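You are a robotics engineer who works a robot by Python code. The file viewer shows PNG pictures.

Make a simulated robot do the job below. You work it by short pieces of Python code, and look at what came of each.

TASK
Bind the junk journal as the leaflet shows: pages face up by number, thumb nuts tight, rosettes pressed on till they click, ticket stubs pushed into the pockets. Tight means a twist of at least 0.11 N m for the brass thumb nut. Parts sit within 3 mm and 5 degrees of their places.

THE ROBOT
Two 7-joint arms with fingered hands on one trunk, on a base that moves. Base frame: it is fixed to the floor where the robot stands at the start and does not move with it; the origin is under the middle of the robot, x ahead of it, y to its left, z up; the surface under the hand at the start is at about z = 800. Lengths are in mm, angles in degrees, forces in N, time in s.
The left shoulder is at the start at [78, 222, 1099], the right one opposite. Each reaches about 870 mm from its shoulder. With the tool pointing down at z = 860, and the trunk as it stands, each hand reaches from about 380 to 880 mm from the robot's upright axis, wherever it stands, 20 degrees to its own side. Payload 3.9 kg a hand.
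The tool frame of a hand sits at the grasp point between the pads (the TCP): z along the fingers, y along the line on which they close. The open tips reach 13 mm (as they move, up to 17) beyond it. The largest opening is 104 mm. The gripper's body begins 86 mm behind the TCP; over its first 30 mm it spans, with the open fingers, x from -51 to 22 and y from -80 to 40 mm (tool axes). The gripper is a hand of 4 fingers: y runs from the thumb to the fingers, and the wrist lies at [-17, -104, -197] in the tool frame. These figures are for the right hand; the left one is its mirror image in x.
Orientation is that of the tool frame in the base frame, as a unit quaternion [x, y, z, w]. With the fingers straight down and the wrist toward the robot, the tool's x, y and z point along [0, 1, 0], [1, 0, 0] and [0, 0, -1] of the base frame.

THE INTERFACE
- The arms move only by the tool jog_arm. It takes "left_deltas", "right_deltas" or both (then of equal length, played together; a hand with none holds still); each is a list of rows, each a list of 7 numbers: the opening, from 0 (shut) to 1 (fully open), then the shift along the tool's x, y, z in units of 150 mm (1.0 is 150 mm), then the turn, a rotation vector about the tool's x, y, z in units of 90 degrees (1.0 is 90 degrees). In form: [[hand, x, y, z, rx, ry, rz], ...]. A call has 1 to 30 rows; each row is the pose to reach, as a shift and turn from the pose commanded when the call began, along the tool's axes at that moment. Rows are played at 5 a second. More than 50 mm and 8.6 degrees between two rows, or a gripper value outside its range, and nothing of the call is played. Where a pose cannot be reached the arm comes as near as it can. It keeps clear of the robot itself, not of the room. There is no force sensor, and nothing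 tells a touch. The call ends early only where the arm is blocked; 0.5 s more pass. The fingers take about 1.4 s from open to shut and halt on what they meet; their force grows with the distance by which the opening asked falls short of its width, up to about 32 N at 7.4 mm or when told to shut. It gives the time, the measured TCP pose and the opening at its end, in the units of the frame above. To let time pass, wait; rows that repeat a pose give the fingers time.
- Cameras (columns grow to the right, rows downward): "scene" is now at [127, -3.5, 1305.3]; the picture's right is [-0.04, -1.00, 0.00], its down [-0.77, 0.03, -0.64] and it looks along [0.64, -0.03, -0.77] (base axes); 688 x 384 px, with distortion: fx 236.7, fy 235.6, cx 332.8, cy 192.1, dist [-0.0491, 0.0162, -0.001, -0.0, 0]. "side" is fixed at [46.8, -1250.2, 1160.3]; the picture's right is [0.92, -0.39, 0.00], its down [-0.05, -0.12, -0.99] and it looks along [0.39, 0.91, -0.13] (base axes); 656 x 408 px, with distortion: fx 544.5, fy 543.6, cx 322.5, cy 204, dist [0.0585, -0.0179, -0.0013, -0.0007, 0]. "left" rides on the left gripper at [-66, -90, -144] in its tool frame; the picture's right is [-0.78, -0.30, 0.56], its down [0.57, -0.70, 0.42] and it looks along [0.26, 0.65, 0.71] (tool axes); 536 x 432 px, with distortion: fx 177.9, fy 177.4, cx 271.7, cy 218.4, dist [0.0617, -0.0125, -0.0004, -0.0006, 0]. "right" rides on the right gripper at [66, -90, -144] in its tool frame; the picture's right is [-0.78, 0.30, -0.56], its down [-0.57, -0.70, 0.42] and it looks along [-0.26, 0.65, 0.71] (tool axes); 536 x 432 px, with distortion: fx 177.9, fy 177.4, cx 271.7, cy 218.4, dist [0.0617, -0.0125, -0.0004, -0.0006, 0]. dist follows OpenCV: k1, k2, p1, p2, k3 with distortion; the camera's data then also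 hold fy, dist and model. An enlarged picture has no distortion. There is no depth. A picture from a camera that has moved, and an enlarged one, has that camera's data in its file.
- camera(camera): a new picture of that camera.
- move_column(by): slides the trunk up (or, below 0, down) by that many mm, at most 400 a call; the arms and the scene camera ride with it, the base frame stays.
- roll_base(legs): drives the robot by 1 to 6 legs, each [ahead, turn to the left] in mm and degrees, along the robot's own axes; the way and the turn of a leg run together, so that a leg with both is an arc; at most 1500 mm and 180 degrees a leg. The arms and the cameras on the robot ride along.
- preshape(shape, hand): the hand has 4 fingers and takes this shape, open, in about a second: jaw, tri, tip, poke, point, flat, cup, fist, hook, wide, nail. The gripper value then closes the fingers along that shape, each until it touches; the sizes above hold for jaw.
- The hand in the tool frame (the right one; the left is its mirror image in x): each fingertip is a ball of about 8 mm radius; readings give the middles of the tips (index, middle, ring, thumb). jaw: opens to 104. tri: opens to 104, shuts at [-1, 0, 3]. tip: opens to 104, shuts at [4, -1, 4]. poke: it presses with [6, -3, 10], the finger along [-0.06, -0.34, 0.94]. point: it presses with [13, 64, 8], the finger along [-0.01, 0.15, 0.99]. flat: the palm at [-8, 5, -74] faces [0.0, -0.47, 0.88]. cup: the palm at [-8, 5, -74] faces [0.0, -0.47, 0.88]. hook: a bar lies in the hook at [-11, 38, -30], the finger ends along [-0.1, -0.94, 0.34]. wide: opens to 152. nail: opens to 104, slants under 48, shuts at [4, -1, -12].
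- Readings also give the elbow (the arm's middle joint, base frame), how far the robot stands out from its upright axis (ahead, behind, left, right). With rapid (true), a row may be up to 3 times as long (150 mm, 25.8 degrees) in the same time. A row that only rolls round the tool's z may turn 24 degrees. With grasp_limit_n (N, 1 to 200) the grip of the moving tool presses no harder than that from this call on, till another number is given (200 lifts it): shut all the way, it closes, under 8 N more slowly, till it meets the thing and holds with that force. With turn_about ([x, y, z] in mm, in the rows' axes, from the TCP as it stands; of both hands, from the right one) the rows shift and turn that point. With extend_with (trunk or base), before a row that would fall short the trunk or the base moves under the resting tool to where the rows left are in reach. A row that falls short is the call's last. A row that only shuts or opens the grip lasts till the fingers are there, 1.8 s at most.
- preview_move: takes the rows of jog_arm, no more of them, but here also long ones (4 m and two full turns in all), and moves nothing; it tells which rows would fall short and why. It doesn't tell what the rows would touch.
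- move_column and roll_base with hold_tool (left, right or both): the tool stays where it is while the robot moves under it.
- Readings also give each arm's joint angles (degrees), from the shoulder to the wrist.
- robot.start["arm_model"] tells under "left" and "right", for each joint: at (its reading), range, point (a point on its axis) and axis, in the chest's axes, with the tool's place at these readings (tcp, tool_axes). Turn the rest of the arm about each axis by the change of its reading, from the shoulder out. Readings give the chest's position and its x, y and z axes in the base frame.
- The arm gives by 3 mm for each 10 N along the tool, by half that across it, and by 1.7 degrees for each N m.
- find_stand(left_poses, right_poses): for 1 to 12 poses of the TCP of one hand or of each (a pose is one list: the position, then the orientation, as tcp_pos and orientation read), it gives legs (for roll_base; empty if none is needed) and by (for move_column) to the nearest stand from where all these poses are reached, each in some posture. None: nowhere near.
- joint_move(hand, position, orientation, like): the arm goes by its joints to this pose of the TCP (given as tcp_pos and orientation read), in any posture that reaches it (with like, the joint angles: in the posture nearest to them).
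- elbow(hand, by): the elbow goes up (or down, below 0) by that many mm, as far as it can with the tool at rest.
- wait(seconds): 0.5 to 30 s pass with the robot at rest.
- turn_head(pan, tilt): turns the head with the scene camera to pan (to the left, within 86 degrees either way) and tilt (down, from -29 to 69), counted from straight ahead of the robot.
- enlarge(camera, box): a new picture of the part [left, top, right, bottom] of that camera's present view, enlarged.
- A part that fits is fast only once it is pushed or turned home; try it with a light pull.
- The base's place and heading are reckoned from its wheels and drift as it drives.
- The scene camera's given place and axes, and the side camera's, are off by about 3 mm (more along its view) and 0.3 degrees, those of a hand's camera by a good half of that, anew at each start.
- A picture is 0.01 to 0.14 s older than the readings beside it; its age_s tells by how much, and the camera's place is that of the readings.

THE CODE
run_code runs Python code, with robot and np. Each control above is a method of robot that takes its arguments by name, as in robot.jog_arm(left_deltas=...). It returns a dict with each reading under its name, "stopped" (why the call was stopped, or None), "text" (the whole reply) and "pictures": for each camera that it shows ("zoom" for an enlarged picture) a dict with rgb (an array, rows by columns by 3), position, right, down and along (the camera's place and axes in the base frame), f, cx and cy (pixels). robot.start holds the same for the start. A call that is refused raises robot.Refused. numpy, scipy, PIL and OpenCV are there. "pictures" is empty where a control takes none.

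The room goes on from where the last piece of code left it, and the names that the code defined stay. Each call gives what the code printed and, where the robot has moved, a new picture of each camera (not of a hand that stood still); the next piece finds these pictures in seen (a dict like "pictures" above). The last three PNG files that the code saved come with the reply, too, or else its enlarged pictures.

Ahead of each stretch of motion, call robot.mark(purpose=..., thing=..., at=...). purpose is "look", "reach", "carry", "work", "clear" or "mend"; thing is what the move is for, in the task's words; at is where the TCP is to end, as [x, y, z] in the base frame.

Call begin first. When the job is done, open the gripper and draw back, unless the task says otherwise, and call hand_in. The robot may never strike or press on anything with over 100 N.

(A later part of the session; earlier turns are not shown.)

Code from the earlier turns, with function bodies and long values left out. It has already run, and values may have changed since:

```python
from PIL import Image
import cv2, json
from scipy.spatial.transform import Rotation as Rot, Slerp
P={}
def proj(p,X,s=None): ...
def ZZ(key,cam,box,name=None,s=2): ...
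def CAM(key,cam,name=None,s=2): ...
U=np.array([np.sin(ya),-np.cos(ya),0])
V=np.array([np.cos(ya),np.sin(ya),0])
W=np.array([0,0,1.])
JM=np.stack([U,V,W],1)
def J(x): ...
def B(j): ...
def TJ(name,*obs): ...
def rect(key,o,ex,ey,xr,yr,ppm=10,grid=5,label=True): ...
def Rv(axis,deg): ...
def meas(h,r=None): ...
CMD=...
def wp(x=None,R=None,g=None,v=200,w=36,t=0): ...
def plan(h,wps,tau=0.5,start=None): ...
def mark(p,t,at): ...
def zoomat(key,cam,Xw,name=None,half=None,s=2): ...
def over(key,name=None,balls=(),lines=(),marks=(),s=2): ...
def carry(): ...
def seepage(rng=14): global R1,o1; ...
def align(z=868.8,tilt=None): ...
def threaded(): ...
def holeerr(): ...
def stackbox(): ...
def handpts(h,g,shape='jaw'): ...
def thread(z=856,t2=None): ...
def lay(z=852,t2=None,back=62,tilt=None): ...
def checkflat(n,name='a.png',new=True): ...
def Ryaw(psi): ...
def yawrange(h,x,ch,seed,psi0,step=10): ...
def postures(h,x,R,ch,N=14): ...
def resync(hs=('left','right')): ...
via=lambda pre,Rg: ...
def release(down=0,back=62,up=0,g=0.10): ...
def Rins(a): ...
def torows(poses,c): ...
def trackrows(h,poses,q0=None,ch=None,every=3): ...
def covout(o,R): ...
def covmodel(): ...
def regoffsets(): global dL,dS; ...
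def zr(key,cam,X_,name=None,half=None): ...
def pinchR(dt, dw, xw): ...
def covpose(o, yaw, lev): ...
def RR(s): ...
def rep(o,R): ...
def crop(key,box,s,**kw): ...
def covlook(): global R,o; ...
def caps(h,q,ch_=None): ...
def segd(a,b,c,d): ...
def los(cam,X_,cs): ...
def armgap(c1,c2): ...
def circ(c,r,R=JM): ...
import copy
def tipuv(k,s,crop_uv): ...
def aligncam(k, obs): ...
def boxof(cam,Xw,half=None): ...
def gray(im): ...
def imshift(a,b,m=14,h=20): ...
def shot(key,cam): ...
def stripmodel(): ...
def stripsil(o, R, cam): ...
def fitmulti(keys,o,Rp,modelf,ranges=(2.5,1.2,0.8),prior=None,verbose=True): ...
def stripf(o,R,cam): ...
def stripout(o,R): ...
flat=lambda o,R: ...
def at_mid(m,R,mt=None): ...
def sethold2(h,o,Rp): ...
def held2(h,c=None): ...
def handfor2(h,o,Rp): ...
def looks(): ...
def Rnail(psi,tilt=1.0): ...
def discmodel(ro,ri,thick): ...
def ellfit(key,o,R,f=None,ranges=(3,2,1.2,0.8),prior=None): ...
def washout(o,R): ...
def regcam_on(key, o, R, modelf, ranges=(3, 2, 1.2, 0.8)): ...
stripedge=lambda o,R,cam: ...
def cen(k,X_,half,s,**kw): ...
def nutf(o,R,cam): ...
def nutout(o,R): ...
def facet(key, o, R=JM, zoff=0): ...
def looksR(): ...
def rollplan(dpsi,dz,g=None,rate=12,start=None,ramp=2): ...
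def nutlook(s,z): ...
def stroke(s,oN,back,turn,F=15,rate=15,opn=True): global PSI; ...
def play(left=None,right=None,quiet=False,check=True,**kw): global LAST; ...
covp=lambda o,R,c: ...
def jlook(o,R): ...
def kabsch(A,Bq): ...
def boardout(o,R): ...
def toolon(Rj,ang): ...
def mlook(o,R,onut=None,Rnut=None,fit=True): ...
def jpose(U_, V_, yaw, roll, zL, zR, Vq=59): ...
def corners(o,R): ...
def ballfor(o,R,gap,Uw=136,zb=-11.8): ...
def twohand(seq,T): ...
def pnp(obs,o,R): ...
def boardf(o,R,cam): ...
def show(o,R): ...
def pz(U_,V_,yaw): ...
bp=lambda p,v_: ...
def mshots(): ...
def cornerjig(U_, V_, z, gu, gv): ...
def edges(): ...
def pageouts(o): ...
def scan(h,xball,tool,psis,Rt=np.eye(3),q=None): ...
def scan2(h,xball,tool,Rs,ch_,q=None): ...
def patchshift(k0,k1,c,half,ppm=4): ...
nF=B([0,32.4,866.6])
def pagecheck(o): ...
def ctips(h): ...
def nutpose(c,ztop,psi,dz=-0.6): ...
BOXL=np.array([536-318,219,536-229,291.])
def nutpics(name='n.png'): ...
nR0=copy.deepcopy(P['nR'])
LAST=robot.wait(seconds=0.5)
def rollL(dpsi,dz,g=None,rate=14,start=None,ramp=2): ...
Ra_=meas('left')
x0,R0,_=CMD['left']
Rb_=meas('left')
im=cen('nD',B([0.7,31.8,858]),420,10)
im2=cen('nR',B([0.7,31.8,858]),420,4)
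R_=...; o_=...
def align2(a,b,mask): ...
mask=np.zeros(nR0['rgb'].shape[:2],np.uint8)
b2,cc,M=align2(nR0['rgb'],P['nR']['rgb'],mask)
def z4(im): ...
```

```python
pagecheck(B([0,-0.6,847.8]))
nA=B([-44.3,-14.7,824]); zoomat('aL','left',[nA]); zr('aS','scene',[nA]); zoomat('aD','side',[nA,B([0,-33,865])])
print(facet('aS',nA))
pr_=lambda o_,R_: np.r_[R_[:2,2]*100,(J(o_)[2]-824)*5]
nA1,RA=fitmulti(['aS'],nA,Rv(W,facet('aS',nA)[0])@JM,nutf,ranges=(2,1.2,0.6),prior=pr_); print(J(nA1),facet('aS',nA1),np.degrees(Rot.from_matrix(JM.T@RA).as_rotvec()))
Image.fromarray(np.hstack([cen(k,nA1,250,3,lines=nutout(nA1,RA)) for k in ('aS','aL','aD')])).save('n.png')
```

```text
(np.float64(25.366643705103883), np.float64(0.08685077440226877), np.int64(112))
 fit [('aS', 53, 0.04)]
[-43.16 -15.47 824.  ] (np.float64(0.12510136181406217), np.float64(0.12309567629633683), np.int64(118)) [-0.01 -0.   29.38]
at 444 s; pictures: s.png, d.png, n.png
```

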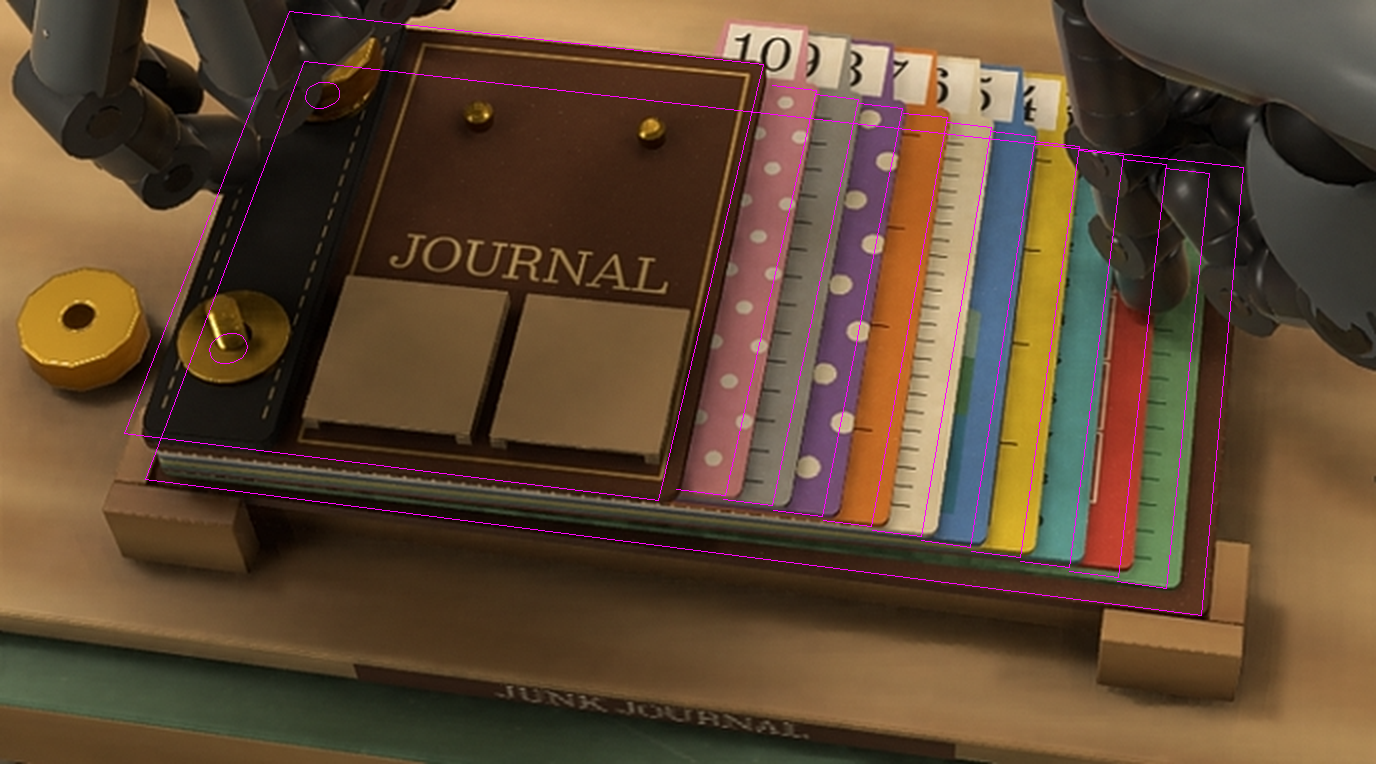

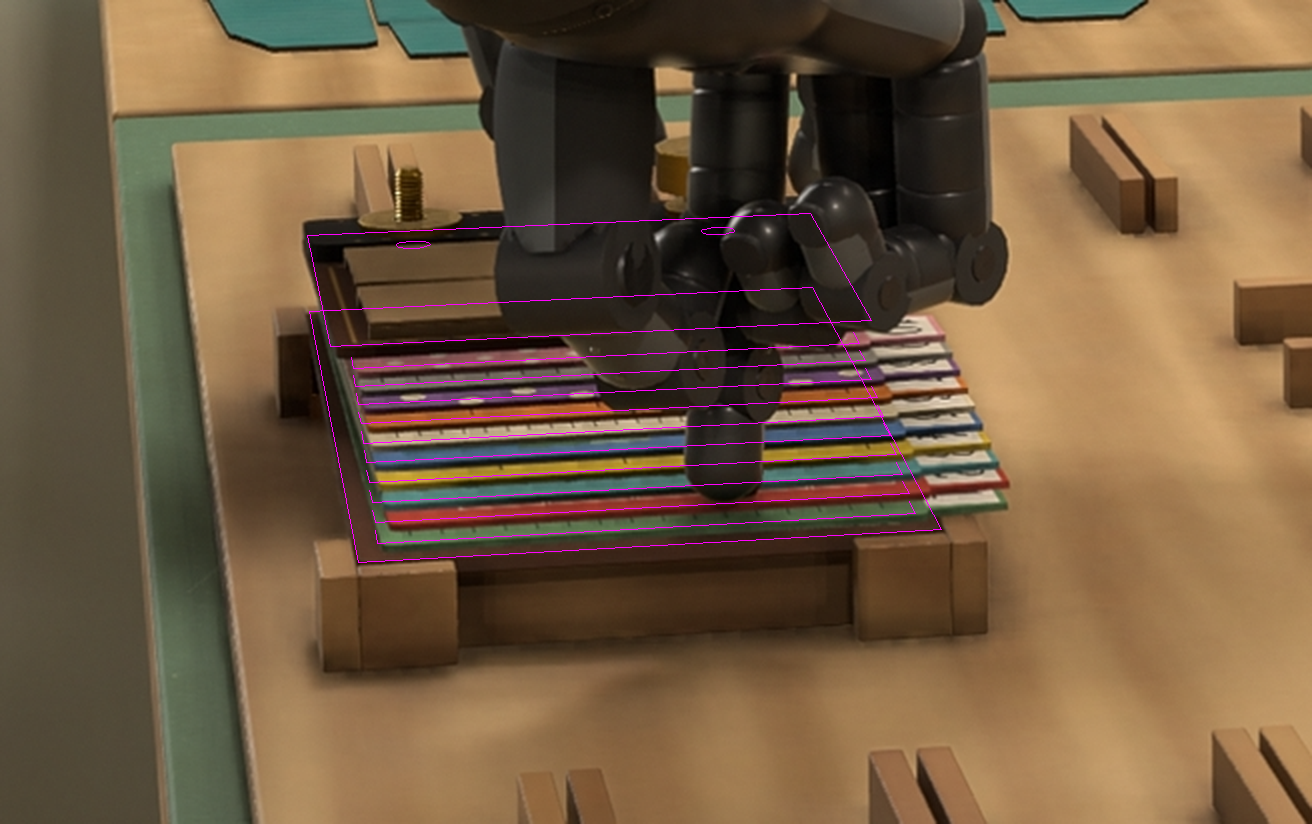

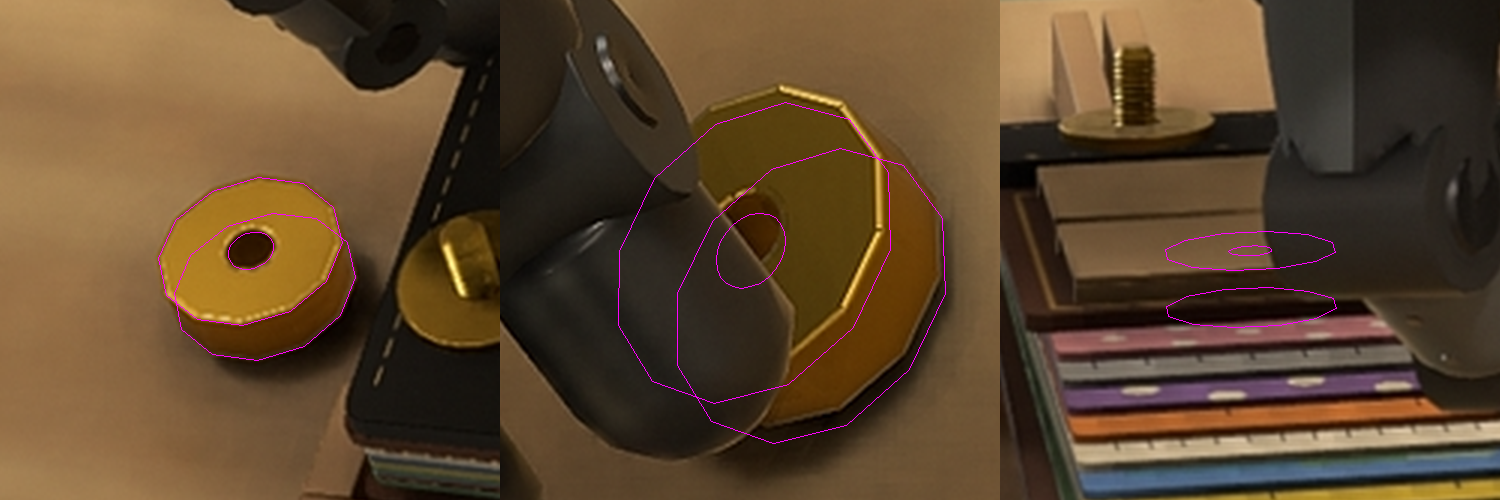

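```python
AXL=np.array([1.3,-0.3,0.]); cA=B([-43.6,-15.4,0])
xa,Ra=nutpose(cA,824,149,dz=1.6); x0,R0,_=CMD['left']
pl=plan('left',[wp(x0+W*20,R0,0.38,v=60),wp(xa+W*58,Ra,0.33,v=90),wp(xa+W*12,Ra,0.33,v=80)],tau=0.4)
mark('reach','second thumb nut',xa)
play(left=pl)
zr('aS','scene',[nA+W*30,B([0,33,867]),B([0,-55,850])]); zoomat('aR','right',[nA+W*30,B([0,33,867]),B([-20,-60,850])]); ZZ('ih','left',BOXL)
bl=[(t,7.3) for t in ctips('left')]
over('aS','s.png',balls=bl); over('aR','r.png'); over('ih','l.png',lines=nutout(nA1,RA))
```

```text
left J [-44.75 -15.84 838.1 ] err [ 0.17 -0.6   0.5 ] rot [ 0.09  0.07 -0.18] gap 34.6 q [  98.   49. -111.   83.  -61.   98.   11.]
t 447.2 chest [-59.6, -0.4, 1096.2] stopped None
at 447 s; pictures: scene, left, side, s.png, r.png, l.png
```

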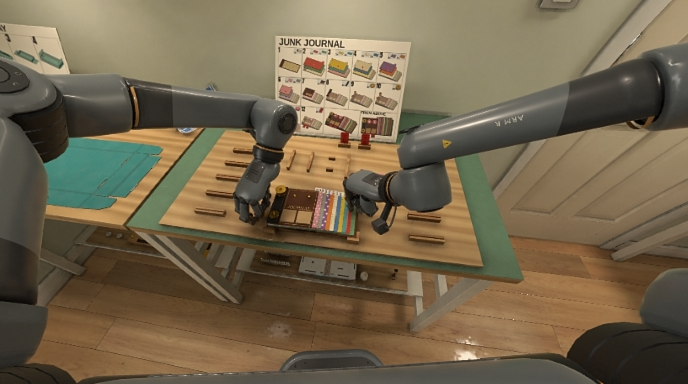

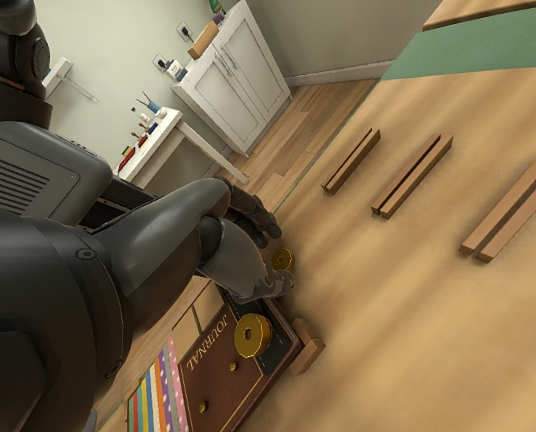

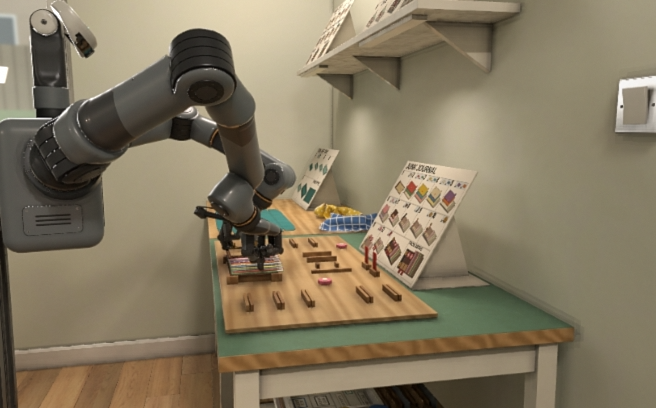

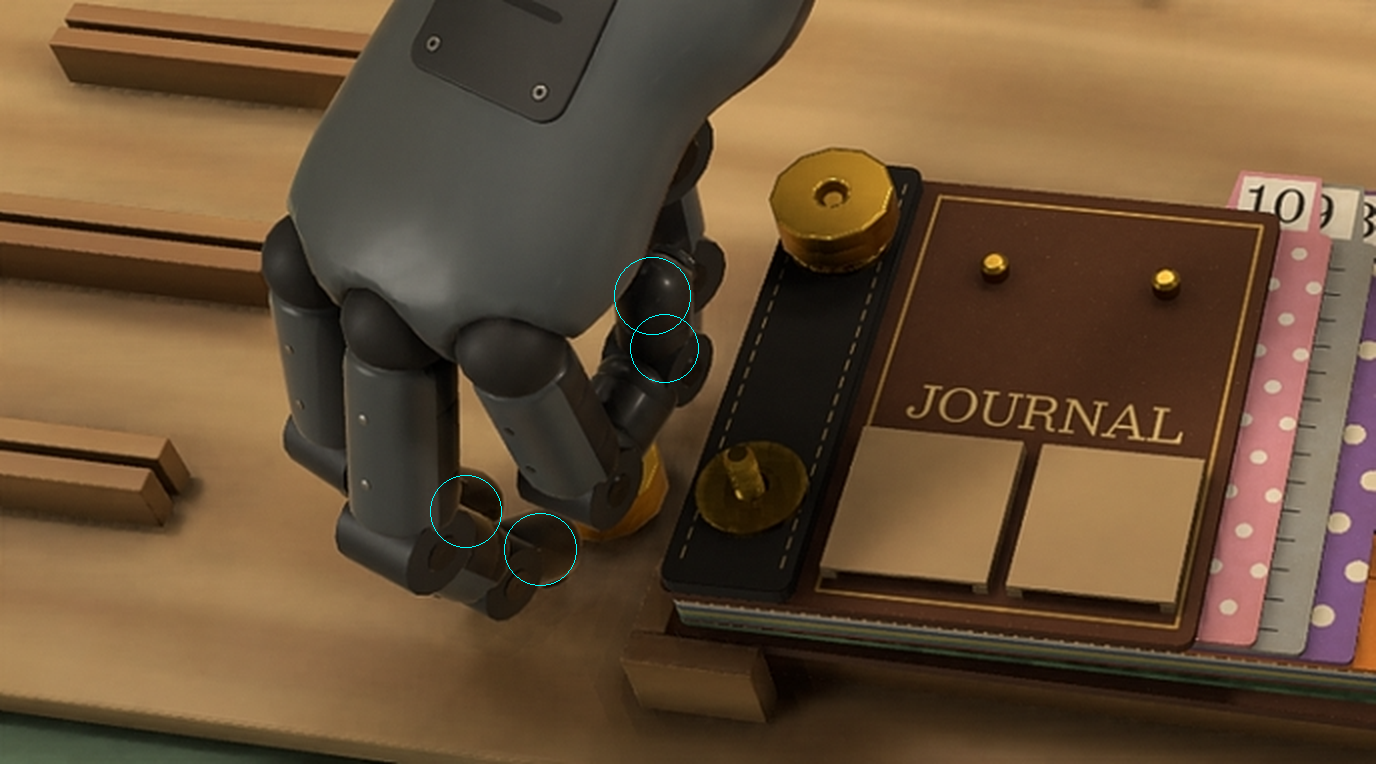

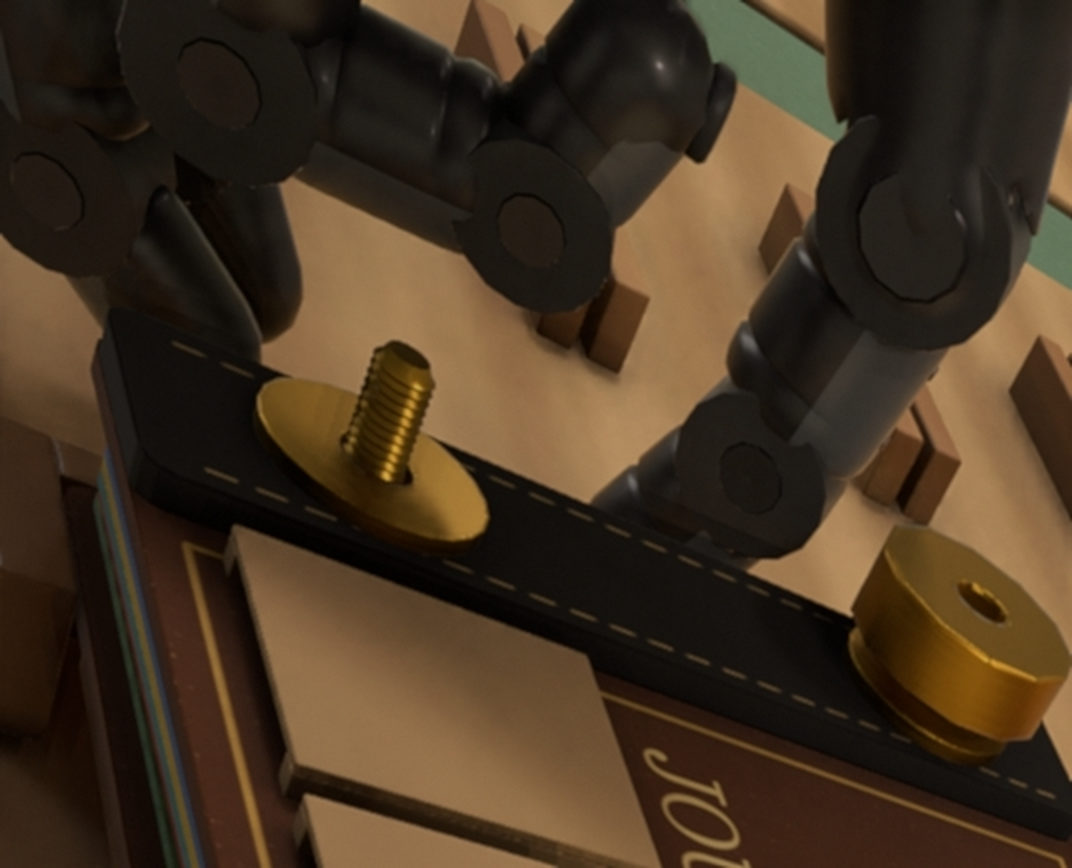

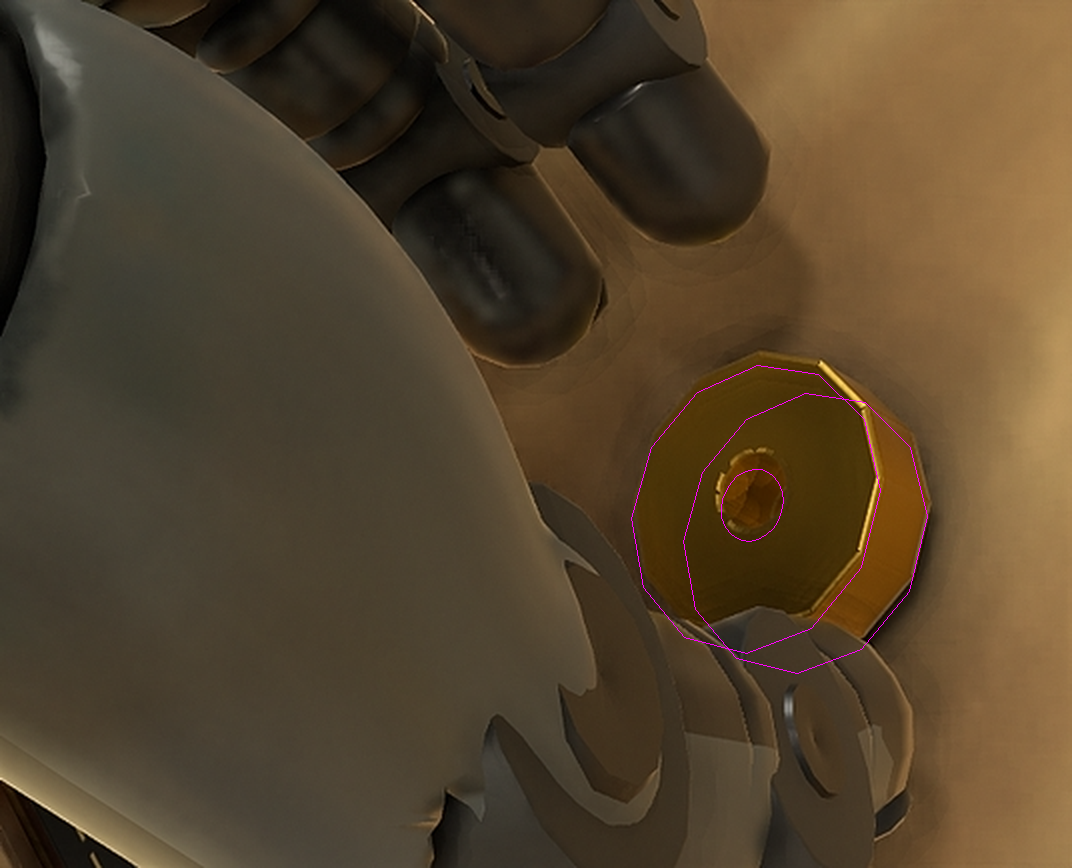

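```python
k1=TJ('DIP',('aR',(530,230)),('aS',(696,368))); k2=TJ('PIP',('aR',(217,82)),('aS',(616,493))); k3=TJ('thumb MCP',('aR',(912,238)),('aS',(704,158)))
assert k1[2]-12-8.5>852.5 or k1[0]<-14
pl=plan('left',[wp(xa,Ra,0.33,v=30)],tau=0.3)
play(left=pl,quiet=True)
play(left=[(xa,Ra,0.15)]); print(LAST['left_fingertips']); ZZ('ih','left',BOXL,'l.png')
```

```text
DIP J [ -6.76 -26.27 878.29] B [393.63 128.13 878.29] [1.2 1.2]
PIP J [-14.53 -52.86 873.51] B [368.97 140.75 873.51] [0.59 0.59]
thumb MCP J [-14.97  12.65 893.78] B [433.4  128.91 893.78] [1.86 1.86]
left J [-45.02 -15.48 826.3 ] err [-0.1  -0.25  0.7 ] rot [ 0.09  0.07 -0.18] gap 17.2 q [  97.   48. -111.   82.  -61.   97.   11.]
t 449.8 chest [-59.7, -0.4, 1096.2] stopped None
[[-7.3, 18.3, 3.7], [12.0, 16.9, 4.7], [29.8, -7.4, -59.3], [0.3, -19.8, 3.6]]
at 450 s; pictures: scene, left, side, l.png
```

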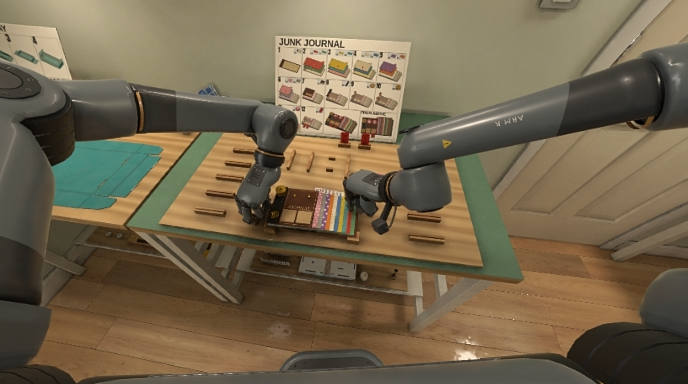

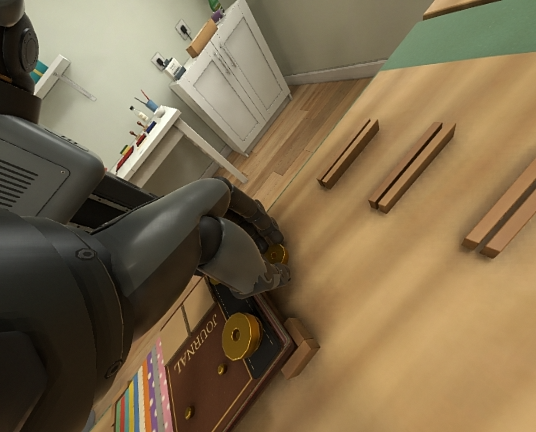

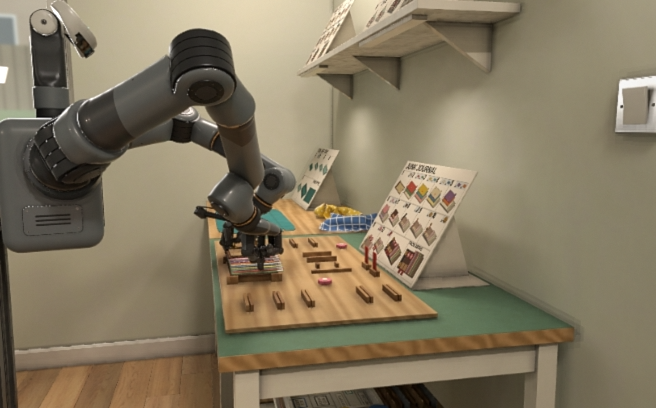

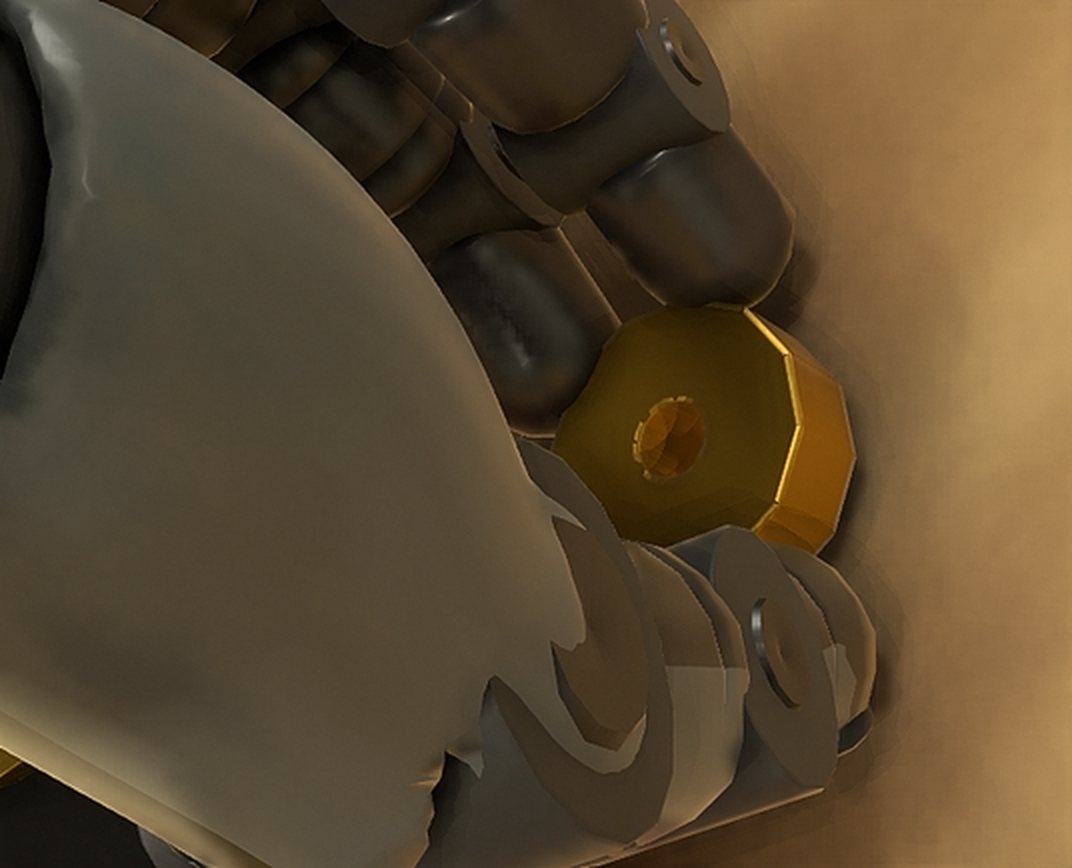

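```python
cN=B([0.6,-34.2,0]); PSI=284.
xh,Rh_=nutpose(cN,882.5,PSI,dz=1.6)
x0,R0,g0=CMD['left']
pl=plan('left',[wp(x0+W*12,R0,g0,v=40),wp(x0+W*62,R0,g0,v=90),wp((x0+xh)/2*[1,1,0]+[0,0,894],Ryaw(215),g0,v=90,w=40),wp(xh+W*4,Rh_,g0,v=90,w=40),wp(xh,Rh_,g0,v=20)],tau=0.4)
mark('carry','second thumb nut',xh)
play(left=pl); print(LAST['left_fingertips'])
nN=B([0.6,-34.2,882.5]); pt=B([0.6,-34.2,864.8])
def nshots(z):
    c=B([0.6,-34.2,z-10]); zoomat('nD','side',[c]); zr('nS','scene',[c]); zoomat('nR','right',[c]); ZZ('ih','left',BOXL)
nshots(882.5)
n1,Rn1=fitmulti(['nD','nS'],nN,Rv(W,10)@JM,nutf,ranges=(2.5,1.5,0.8),prior=lambda o_,R_: R_[:2,2]*20); print(J(n1),np.degrees(Rot.from_matrix(JM.T@Rn1).as_rotvec()))
Image.fromarray(np.vstack([np.hstack([cen(k,nN-W*10,300,s,lines=nutout(n1,Rn1),marks=[pt]) for k,s in (('nD',5),('nS',4))]),np.hstack([cen(k,nN-W*10,300,s,lines=nutout(n1,Rn1),marks=[pt]) for k,s in (('nR',2),('ih',2))])])).save('n.png')
```

```text
left J [  1.9  -36.77 885.3 ] err [ 0.48 -1.51  1.2 ] rot [-0.11 -0.04 -0.22] gap 17.7 q [ 103.   86. -119.  118.  -45.   34.  121.]
t 455.0 chest [-61.6, -1.0, 1098.5] stopped None
[[-8.1, 17.1, 4.8], [12.6, 16.6, 3.8], [30.0, -6.0, -64.1], [0.3, -19.8, 3.6]]
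 fit [('nD', 24, 0.09), ('nS', 57, 0.14)]
[  1.46 -34.34 882.72] [-0.23  2.74 11.85]
at 455 s; pictures: scene, left, side, n.png
```

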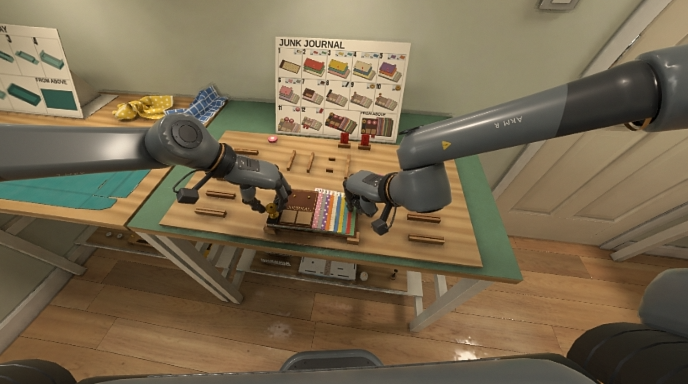

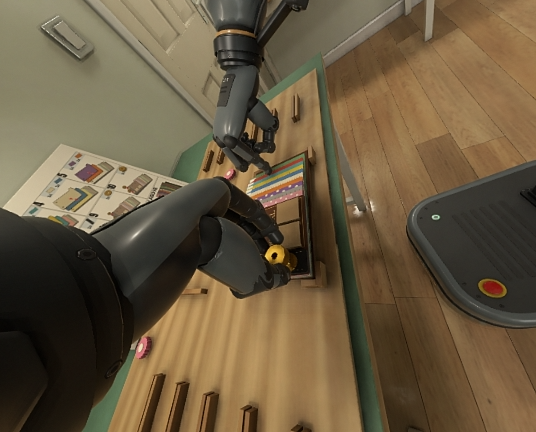

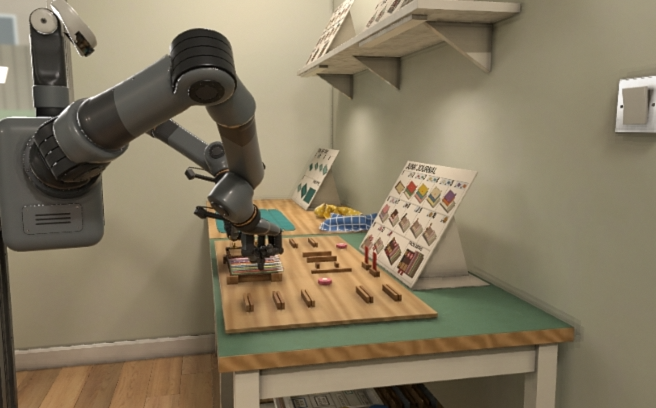

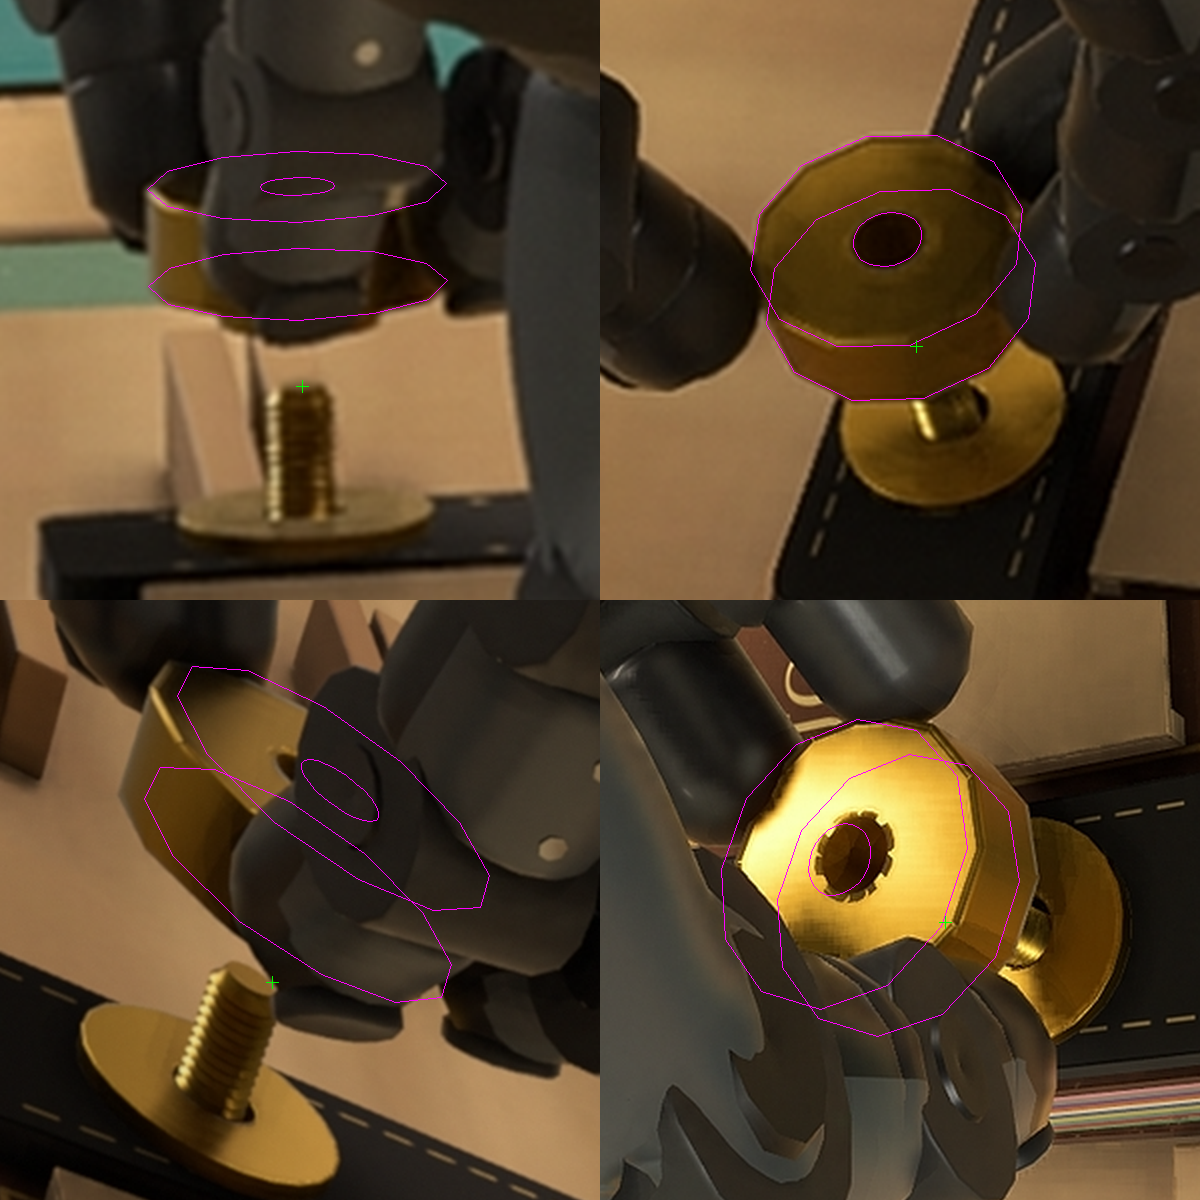

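```python
def pxof(k,c,half,s,uv): # pixel in a cen() crop -> pixel at scale s
    u,v=proj(P[k],c,s); return (int(u)-half+uv[0],int(v)-half+uv[1])
def postlines(c):
    return [circ(B([c[0],c[1],z]),2.9,JM) for z in (853.5,856,858.5)]
w=rect('nS',B([0,-34,853.5]),U,V,(-15,15),(-15,15),ppm=20,grid=5); w2=rect('ih',B([0,-34,853.5]),U,V,(-15,15),(-15,15),ppm=20,grid=5)
t1=rect('nS',B([0,-34,882.7]),U,V,(-15,15),(-15,15),ppm=20,grid=5); t2=rect('ih',B([0,-34,882.7]),U,V,(-15,15),(-15,15),ppm=20,grid=5)
Image.fromarray(np.vstack([np.hstack([w,w2]),np.hstack([t1,t2])])).save('n.png')
```

```text
at 455 s; pictures: n.png
```

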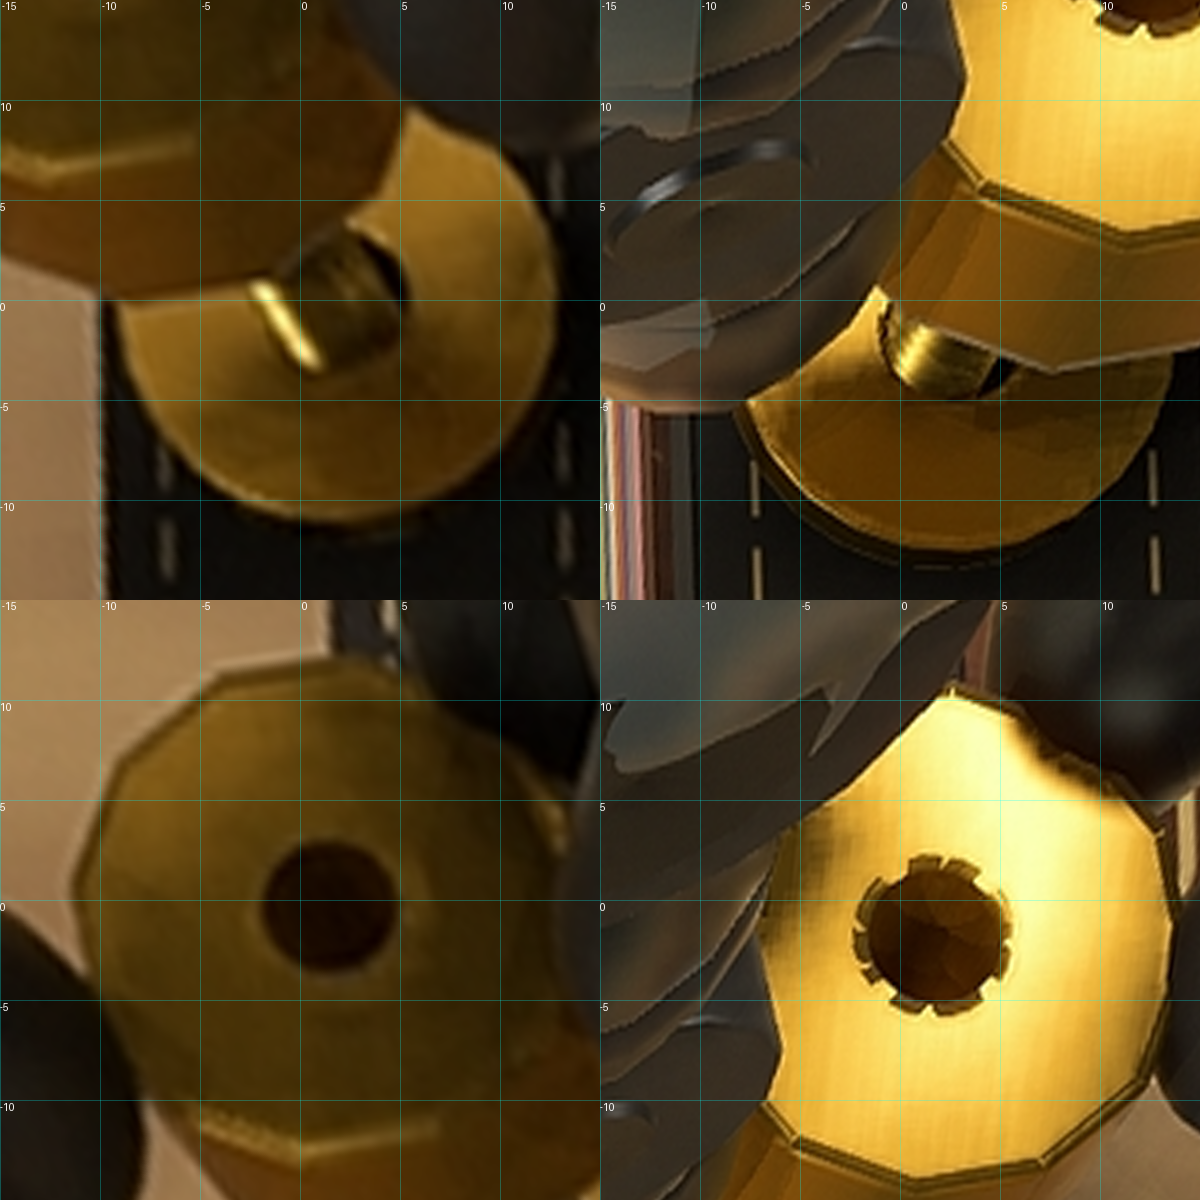

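```python
x0,R0,g0=CMD['left']
play(left=plan('left',[wp(x0-W*8.6+U*0.15,R0,g0,v=12)],tau=0.3)); print(LAST['left_fingertips'])
def nmeas(z,a=10,show=True,name='n.png'):
    nshots(z); c=B([1.3,-34.3,z])
    n,Rn_=fitmulti(['nD','nS'],c,Rv(W,a)@JM,nutf,ranges=(2.5,1.5,0.8),prior=lambda o_,R_: np.r_[R_[:2,2]*20,J(o_)[:2]-[1.3,-34.3]]); print('nut',J(n),np.degrees(Rot.from_matrix(JM.T@Rn_).as_rotvec()).round(1))
    if show: Image.fromarray(np.hstack([cen(k,c-W*8,220,s,lines=nutout(n,Rn_) if k in('nD','nS') else []) for k,s in (('nD',4),('nS',3),('nR',1.5 and 2),('ih',2))])).save(name)
    return n,Rn_
nmeas(874.7,name='n0.png')
mark('work','second thumb nut',CMD['left'][0])
play(left=rollL(-150,-1.0)); PSI-=150; print(LAST['left_fingertips'])
nmeas(873.7,name='n1.png');
```

```text
left J [  0.31 -36.97 876.2 ] err [-1.26 -1.71  0.7 ] rot [-0.11 -0.04 -0.33] gap 17.7 q [ 104.   85. -122.  118.  -43.   32.  120.]
t 456.7 chest [-59.3, -0.1, 1097.6] stopped None
[[-8.1, 17.1, 4.8], [12.6, 16.6, 3.8], [30.0, -6.0, -64.1], [0.3, -19.8, 3.6]]
 fit [('nD', 21, 0.12), ('nS', 56, 0.14)]
nut [  1.6  -34.12 874.3 ] [ 0.1  1.3 10.3]
left J [ -1.77 -32.48 875.9 ] err [-1.29  1.22  1.4 ] rot [ 0.32 -0.07 -0.06] gap 17.6 q [ 103.   47. -108.   91.  -63.  100.    8.]
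t 459.6 chest [-58.9, -0.2, 1097.9] stopped None
[[-8.0, 14.7, 3.9], [12.6, 16.6, 3.8], [30.0, -6.0, -64.1], [-1.7, -19.3, 2.5]]
 fit [('nD', 22, 0.13), ('nS', 20, 0.29)]
nut [  1.99 -34.65 873.18] [ 0.3  0.1 14.7]
at 460 s; pictures: scene, left, side, n0.png, n1.png
```

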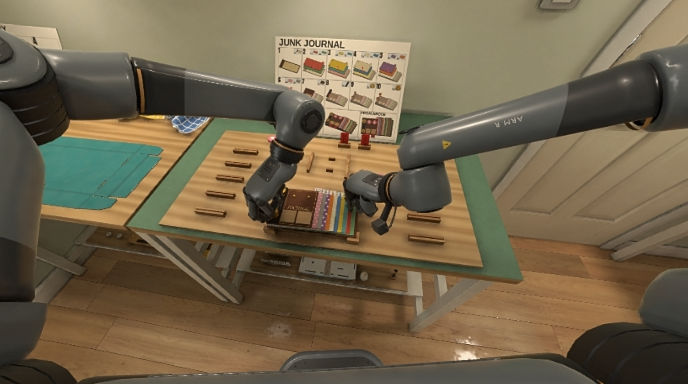

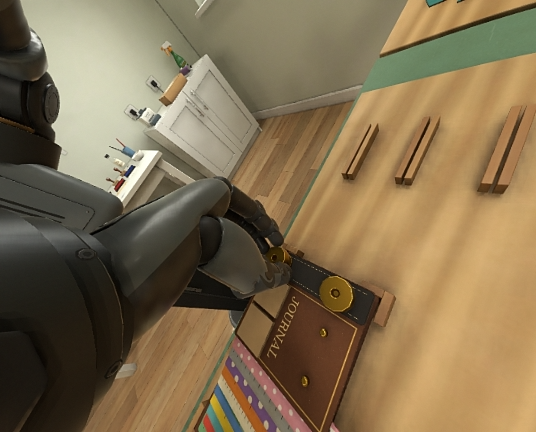

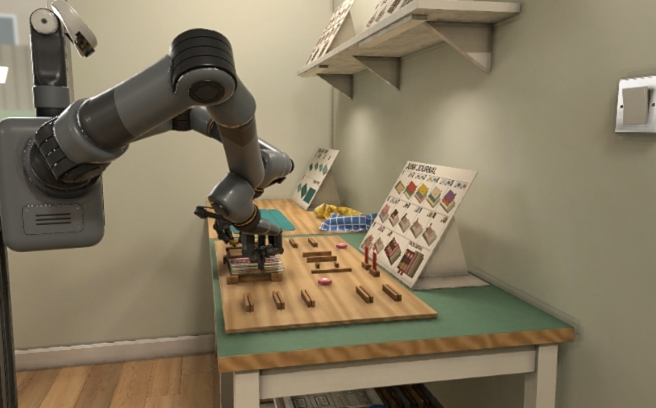

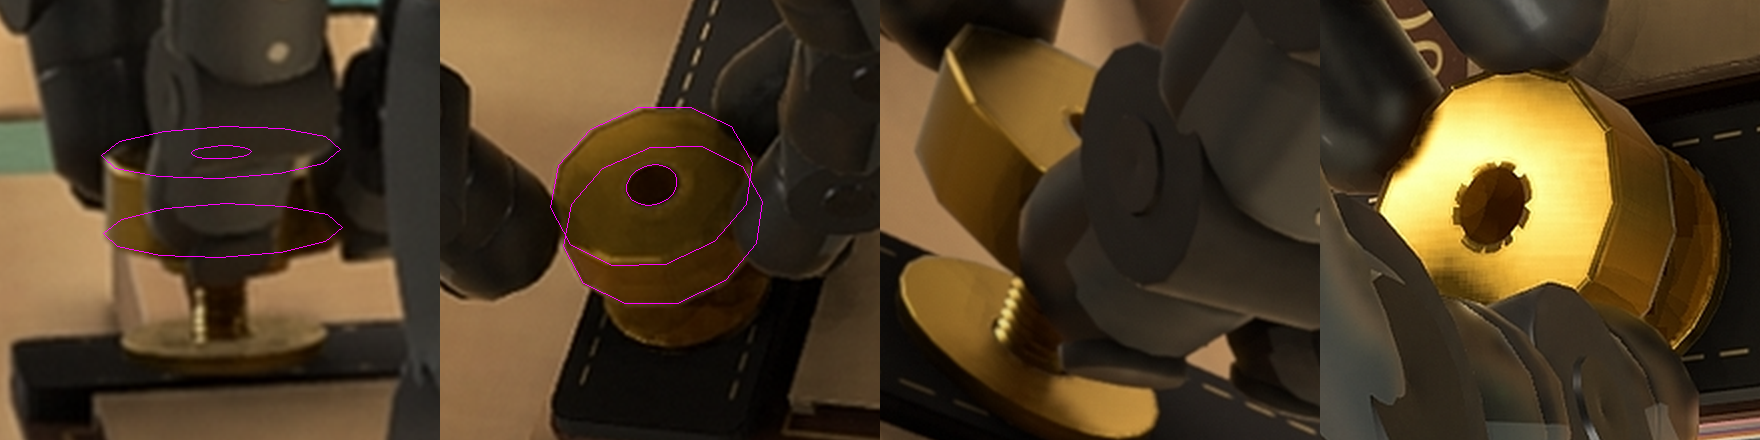

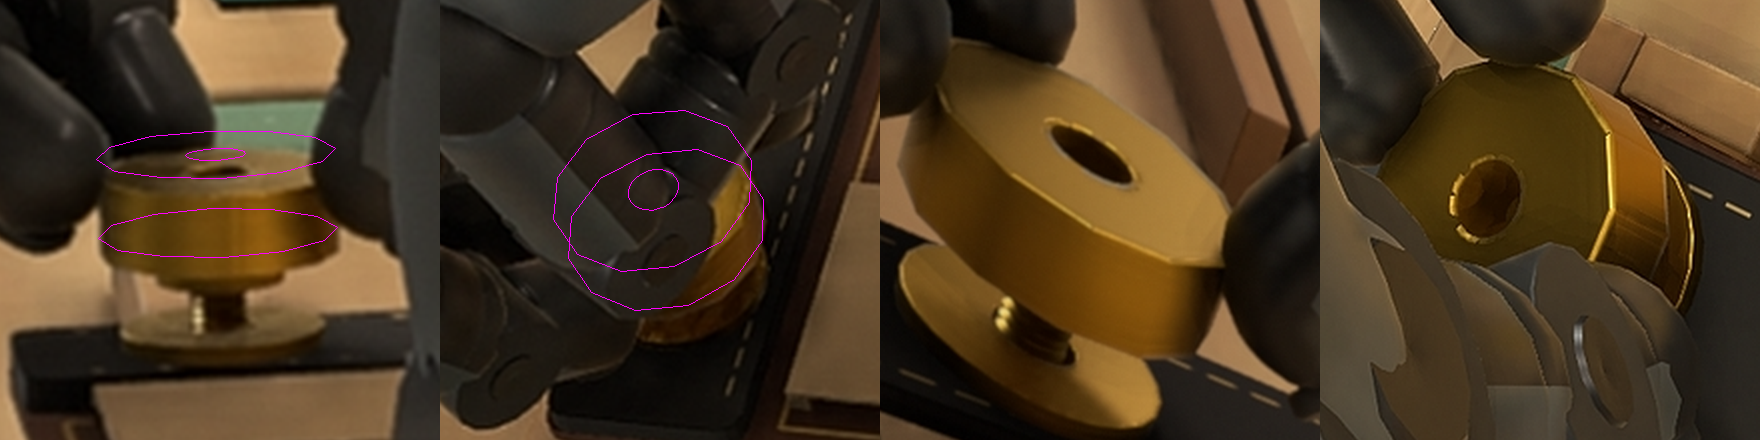

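```python
AXL=np.array([1.8,0.,0.]); cN=B([1.3,-34.2,0]); TURNED=150
def regrip(ztop,psi1,g=0.15,gopen=0.36,dz=-0.3,c=None):
    global PSI
    c=cN if c is None else c
    x0,R0,g0=CMD['left']
    if g0<0.3: play(left=[(x0,R0,gopen)],quiet=True)
    xg_,Rg_=nutpose(c,ztop,psi1,dz)
    pl=rollL(psi1-PSI,0,rate=23.3,ramp=1); d=xg_-pl[-1][0]
    pl=[(x+d*min(1,(i+1)/5),R,g_) for i,(x,R,g_) in enumerate(pl)]
    play(left=pl,quiet=True); PSI=psi1
    play(left=[(pl[-1][0],pl[-1][1],g)],quiet=True); print('grip',LAST['left_finger_gap'],LAST['left_fingertips'])
def turn(a,rate=14):
    global PSI,TURNED
    play(left=rollL(-a,-a/360,rate=rate)); PSI-=a; TURNED+=a; print(TURNED,LAST['left_fingertips'])
def sideview(name='n.png',keep=None):
    c=B([1.3,-34.3,862]); nshots(872)
    im=rect('nD',B([1.3,-34.3,0]),np.cross(W,-P['nD']['along']*[1,1,0])/np.linalg.norm(P['nD']['along'][:2]),W,(-20,20),(848,880),ppm=16,grid=2)
    Image.fromarray(np.hstack([im,cen('nR',c+W*3,256,2),cen('ih',c+W*6,256,2)])).save(name)
regrip(871.4,284); sideview('n0.png')
turn(300); sideview('n1.png')
```

```text
grip 18.9 [[-8.0, 16.3, 3.3], [11.0, 17.6, 4.9], [30.1, -7.6, -55.6], [0.5, -19.8, 3.5]]
left J [  3.25 -34.27 871.8 ] err [0.16 0.1  1.53] rot [ 0.3   0.5  -0.26] gap 18.7 q [ 117.   80. -119.  132. -117.   44. -107.]
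t 469.9 chest [-59.7, -0.9, 1095.9] stopped None
450 [[-7.8, 15.3, 3.2], [11.7, 17.0, 4.5], [30.1, -3.3, -64.4], [-2.4, -19.0, 2.9]]
at 470 s; pictures: scene, left, side, n0.png, n1.png
```

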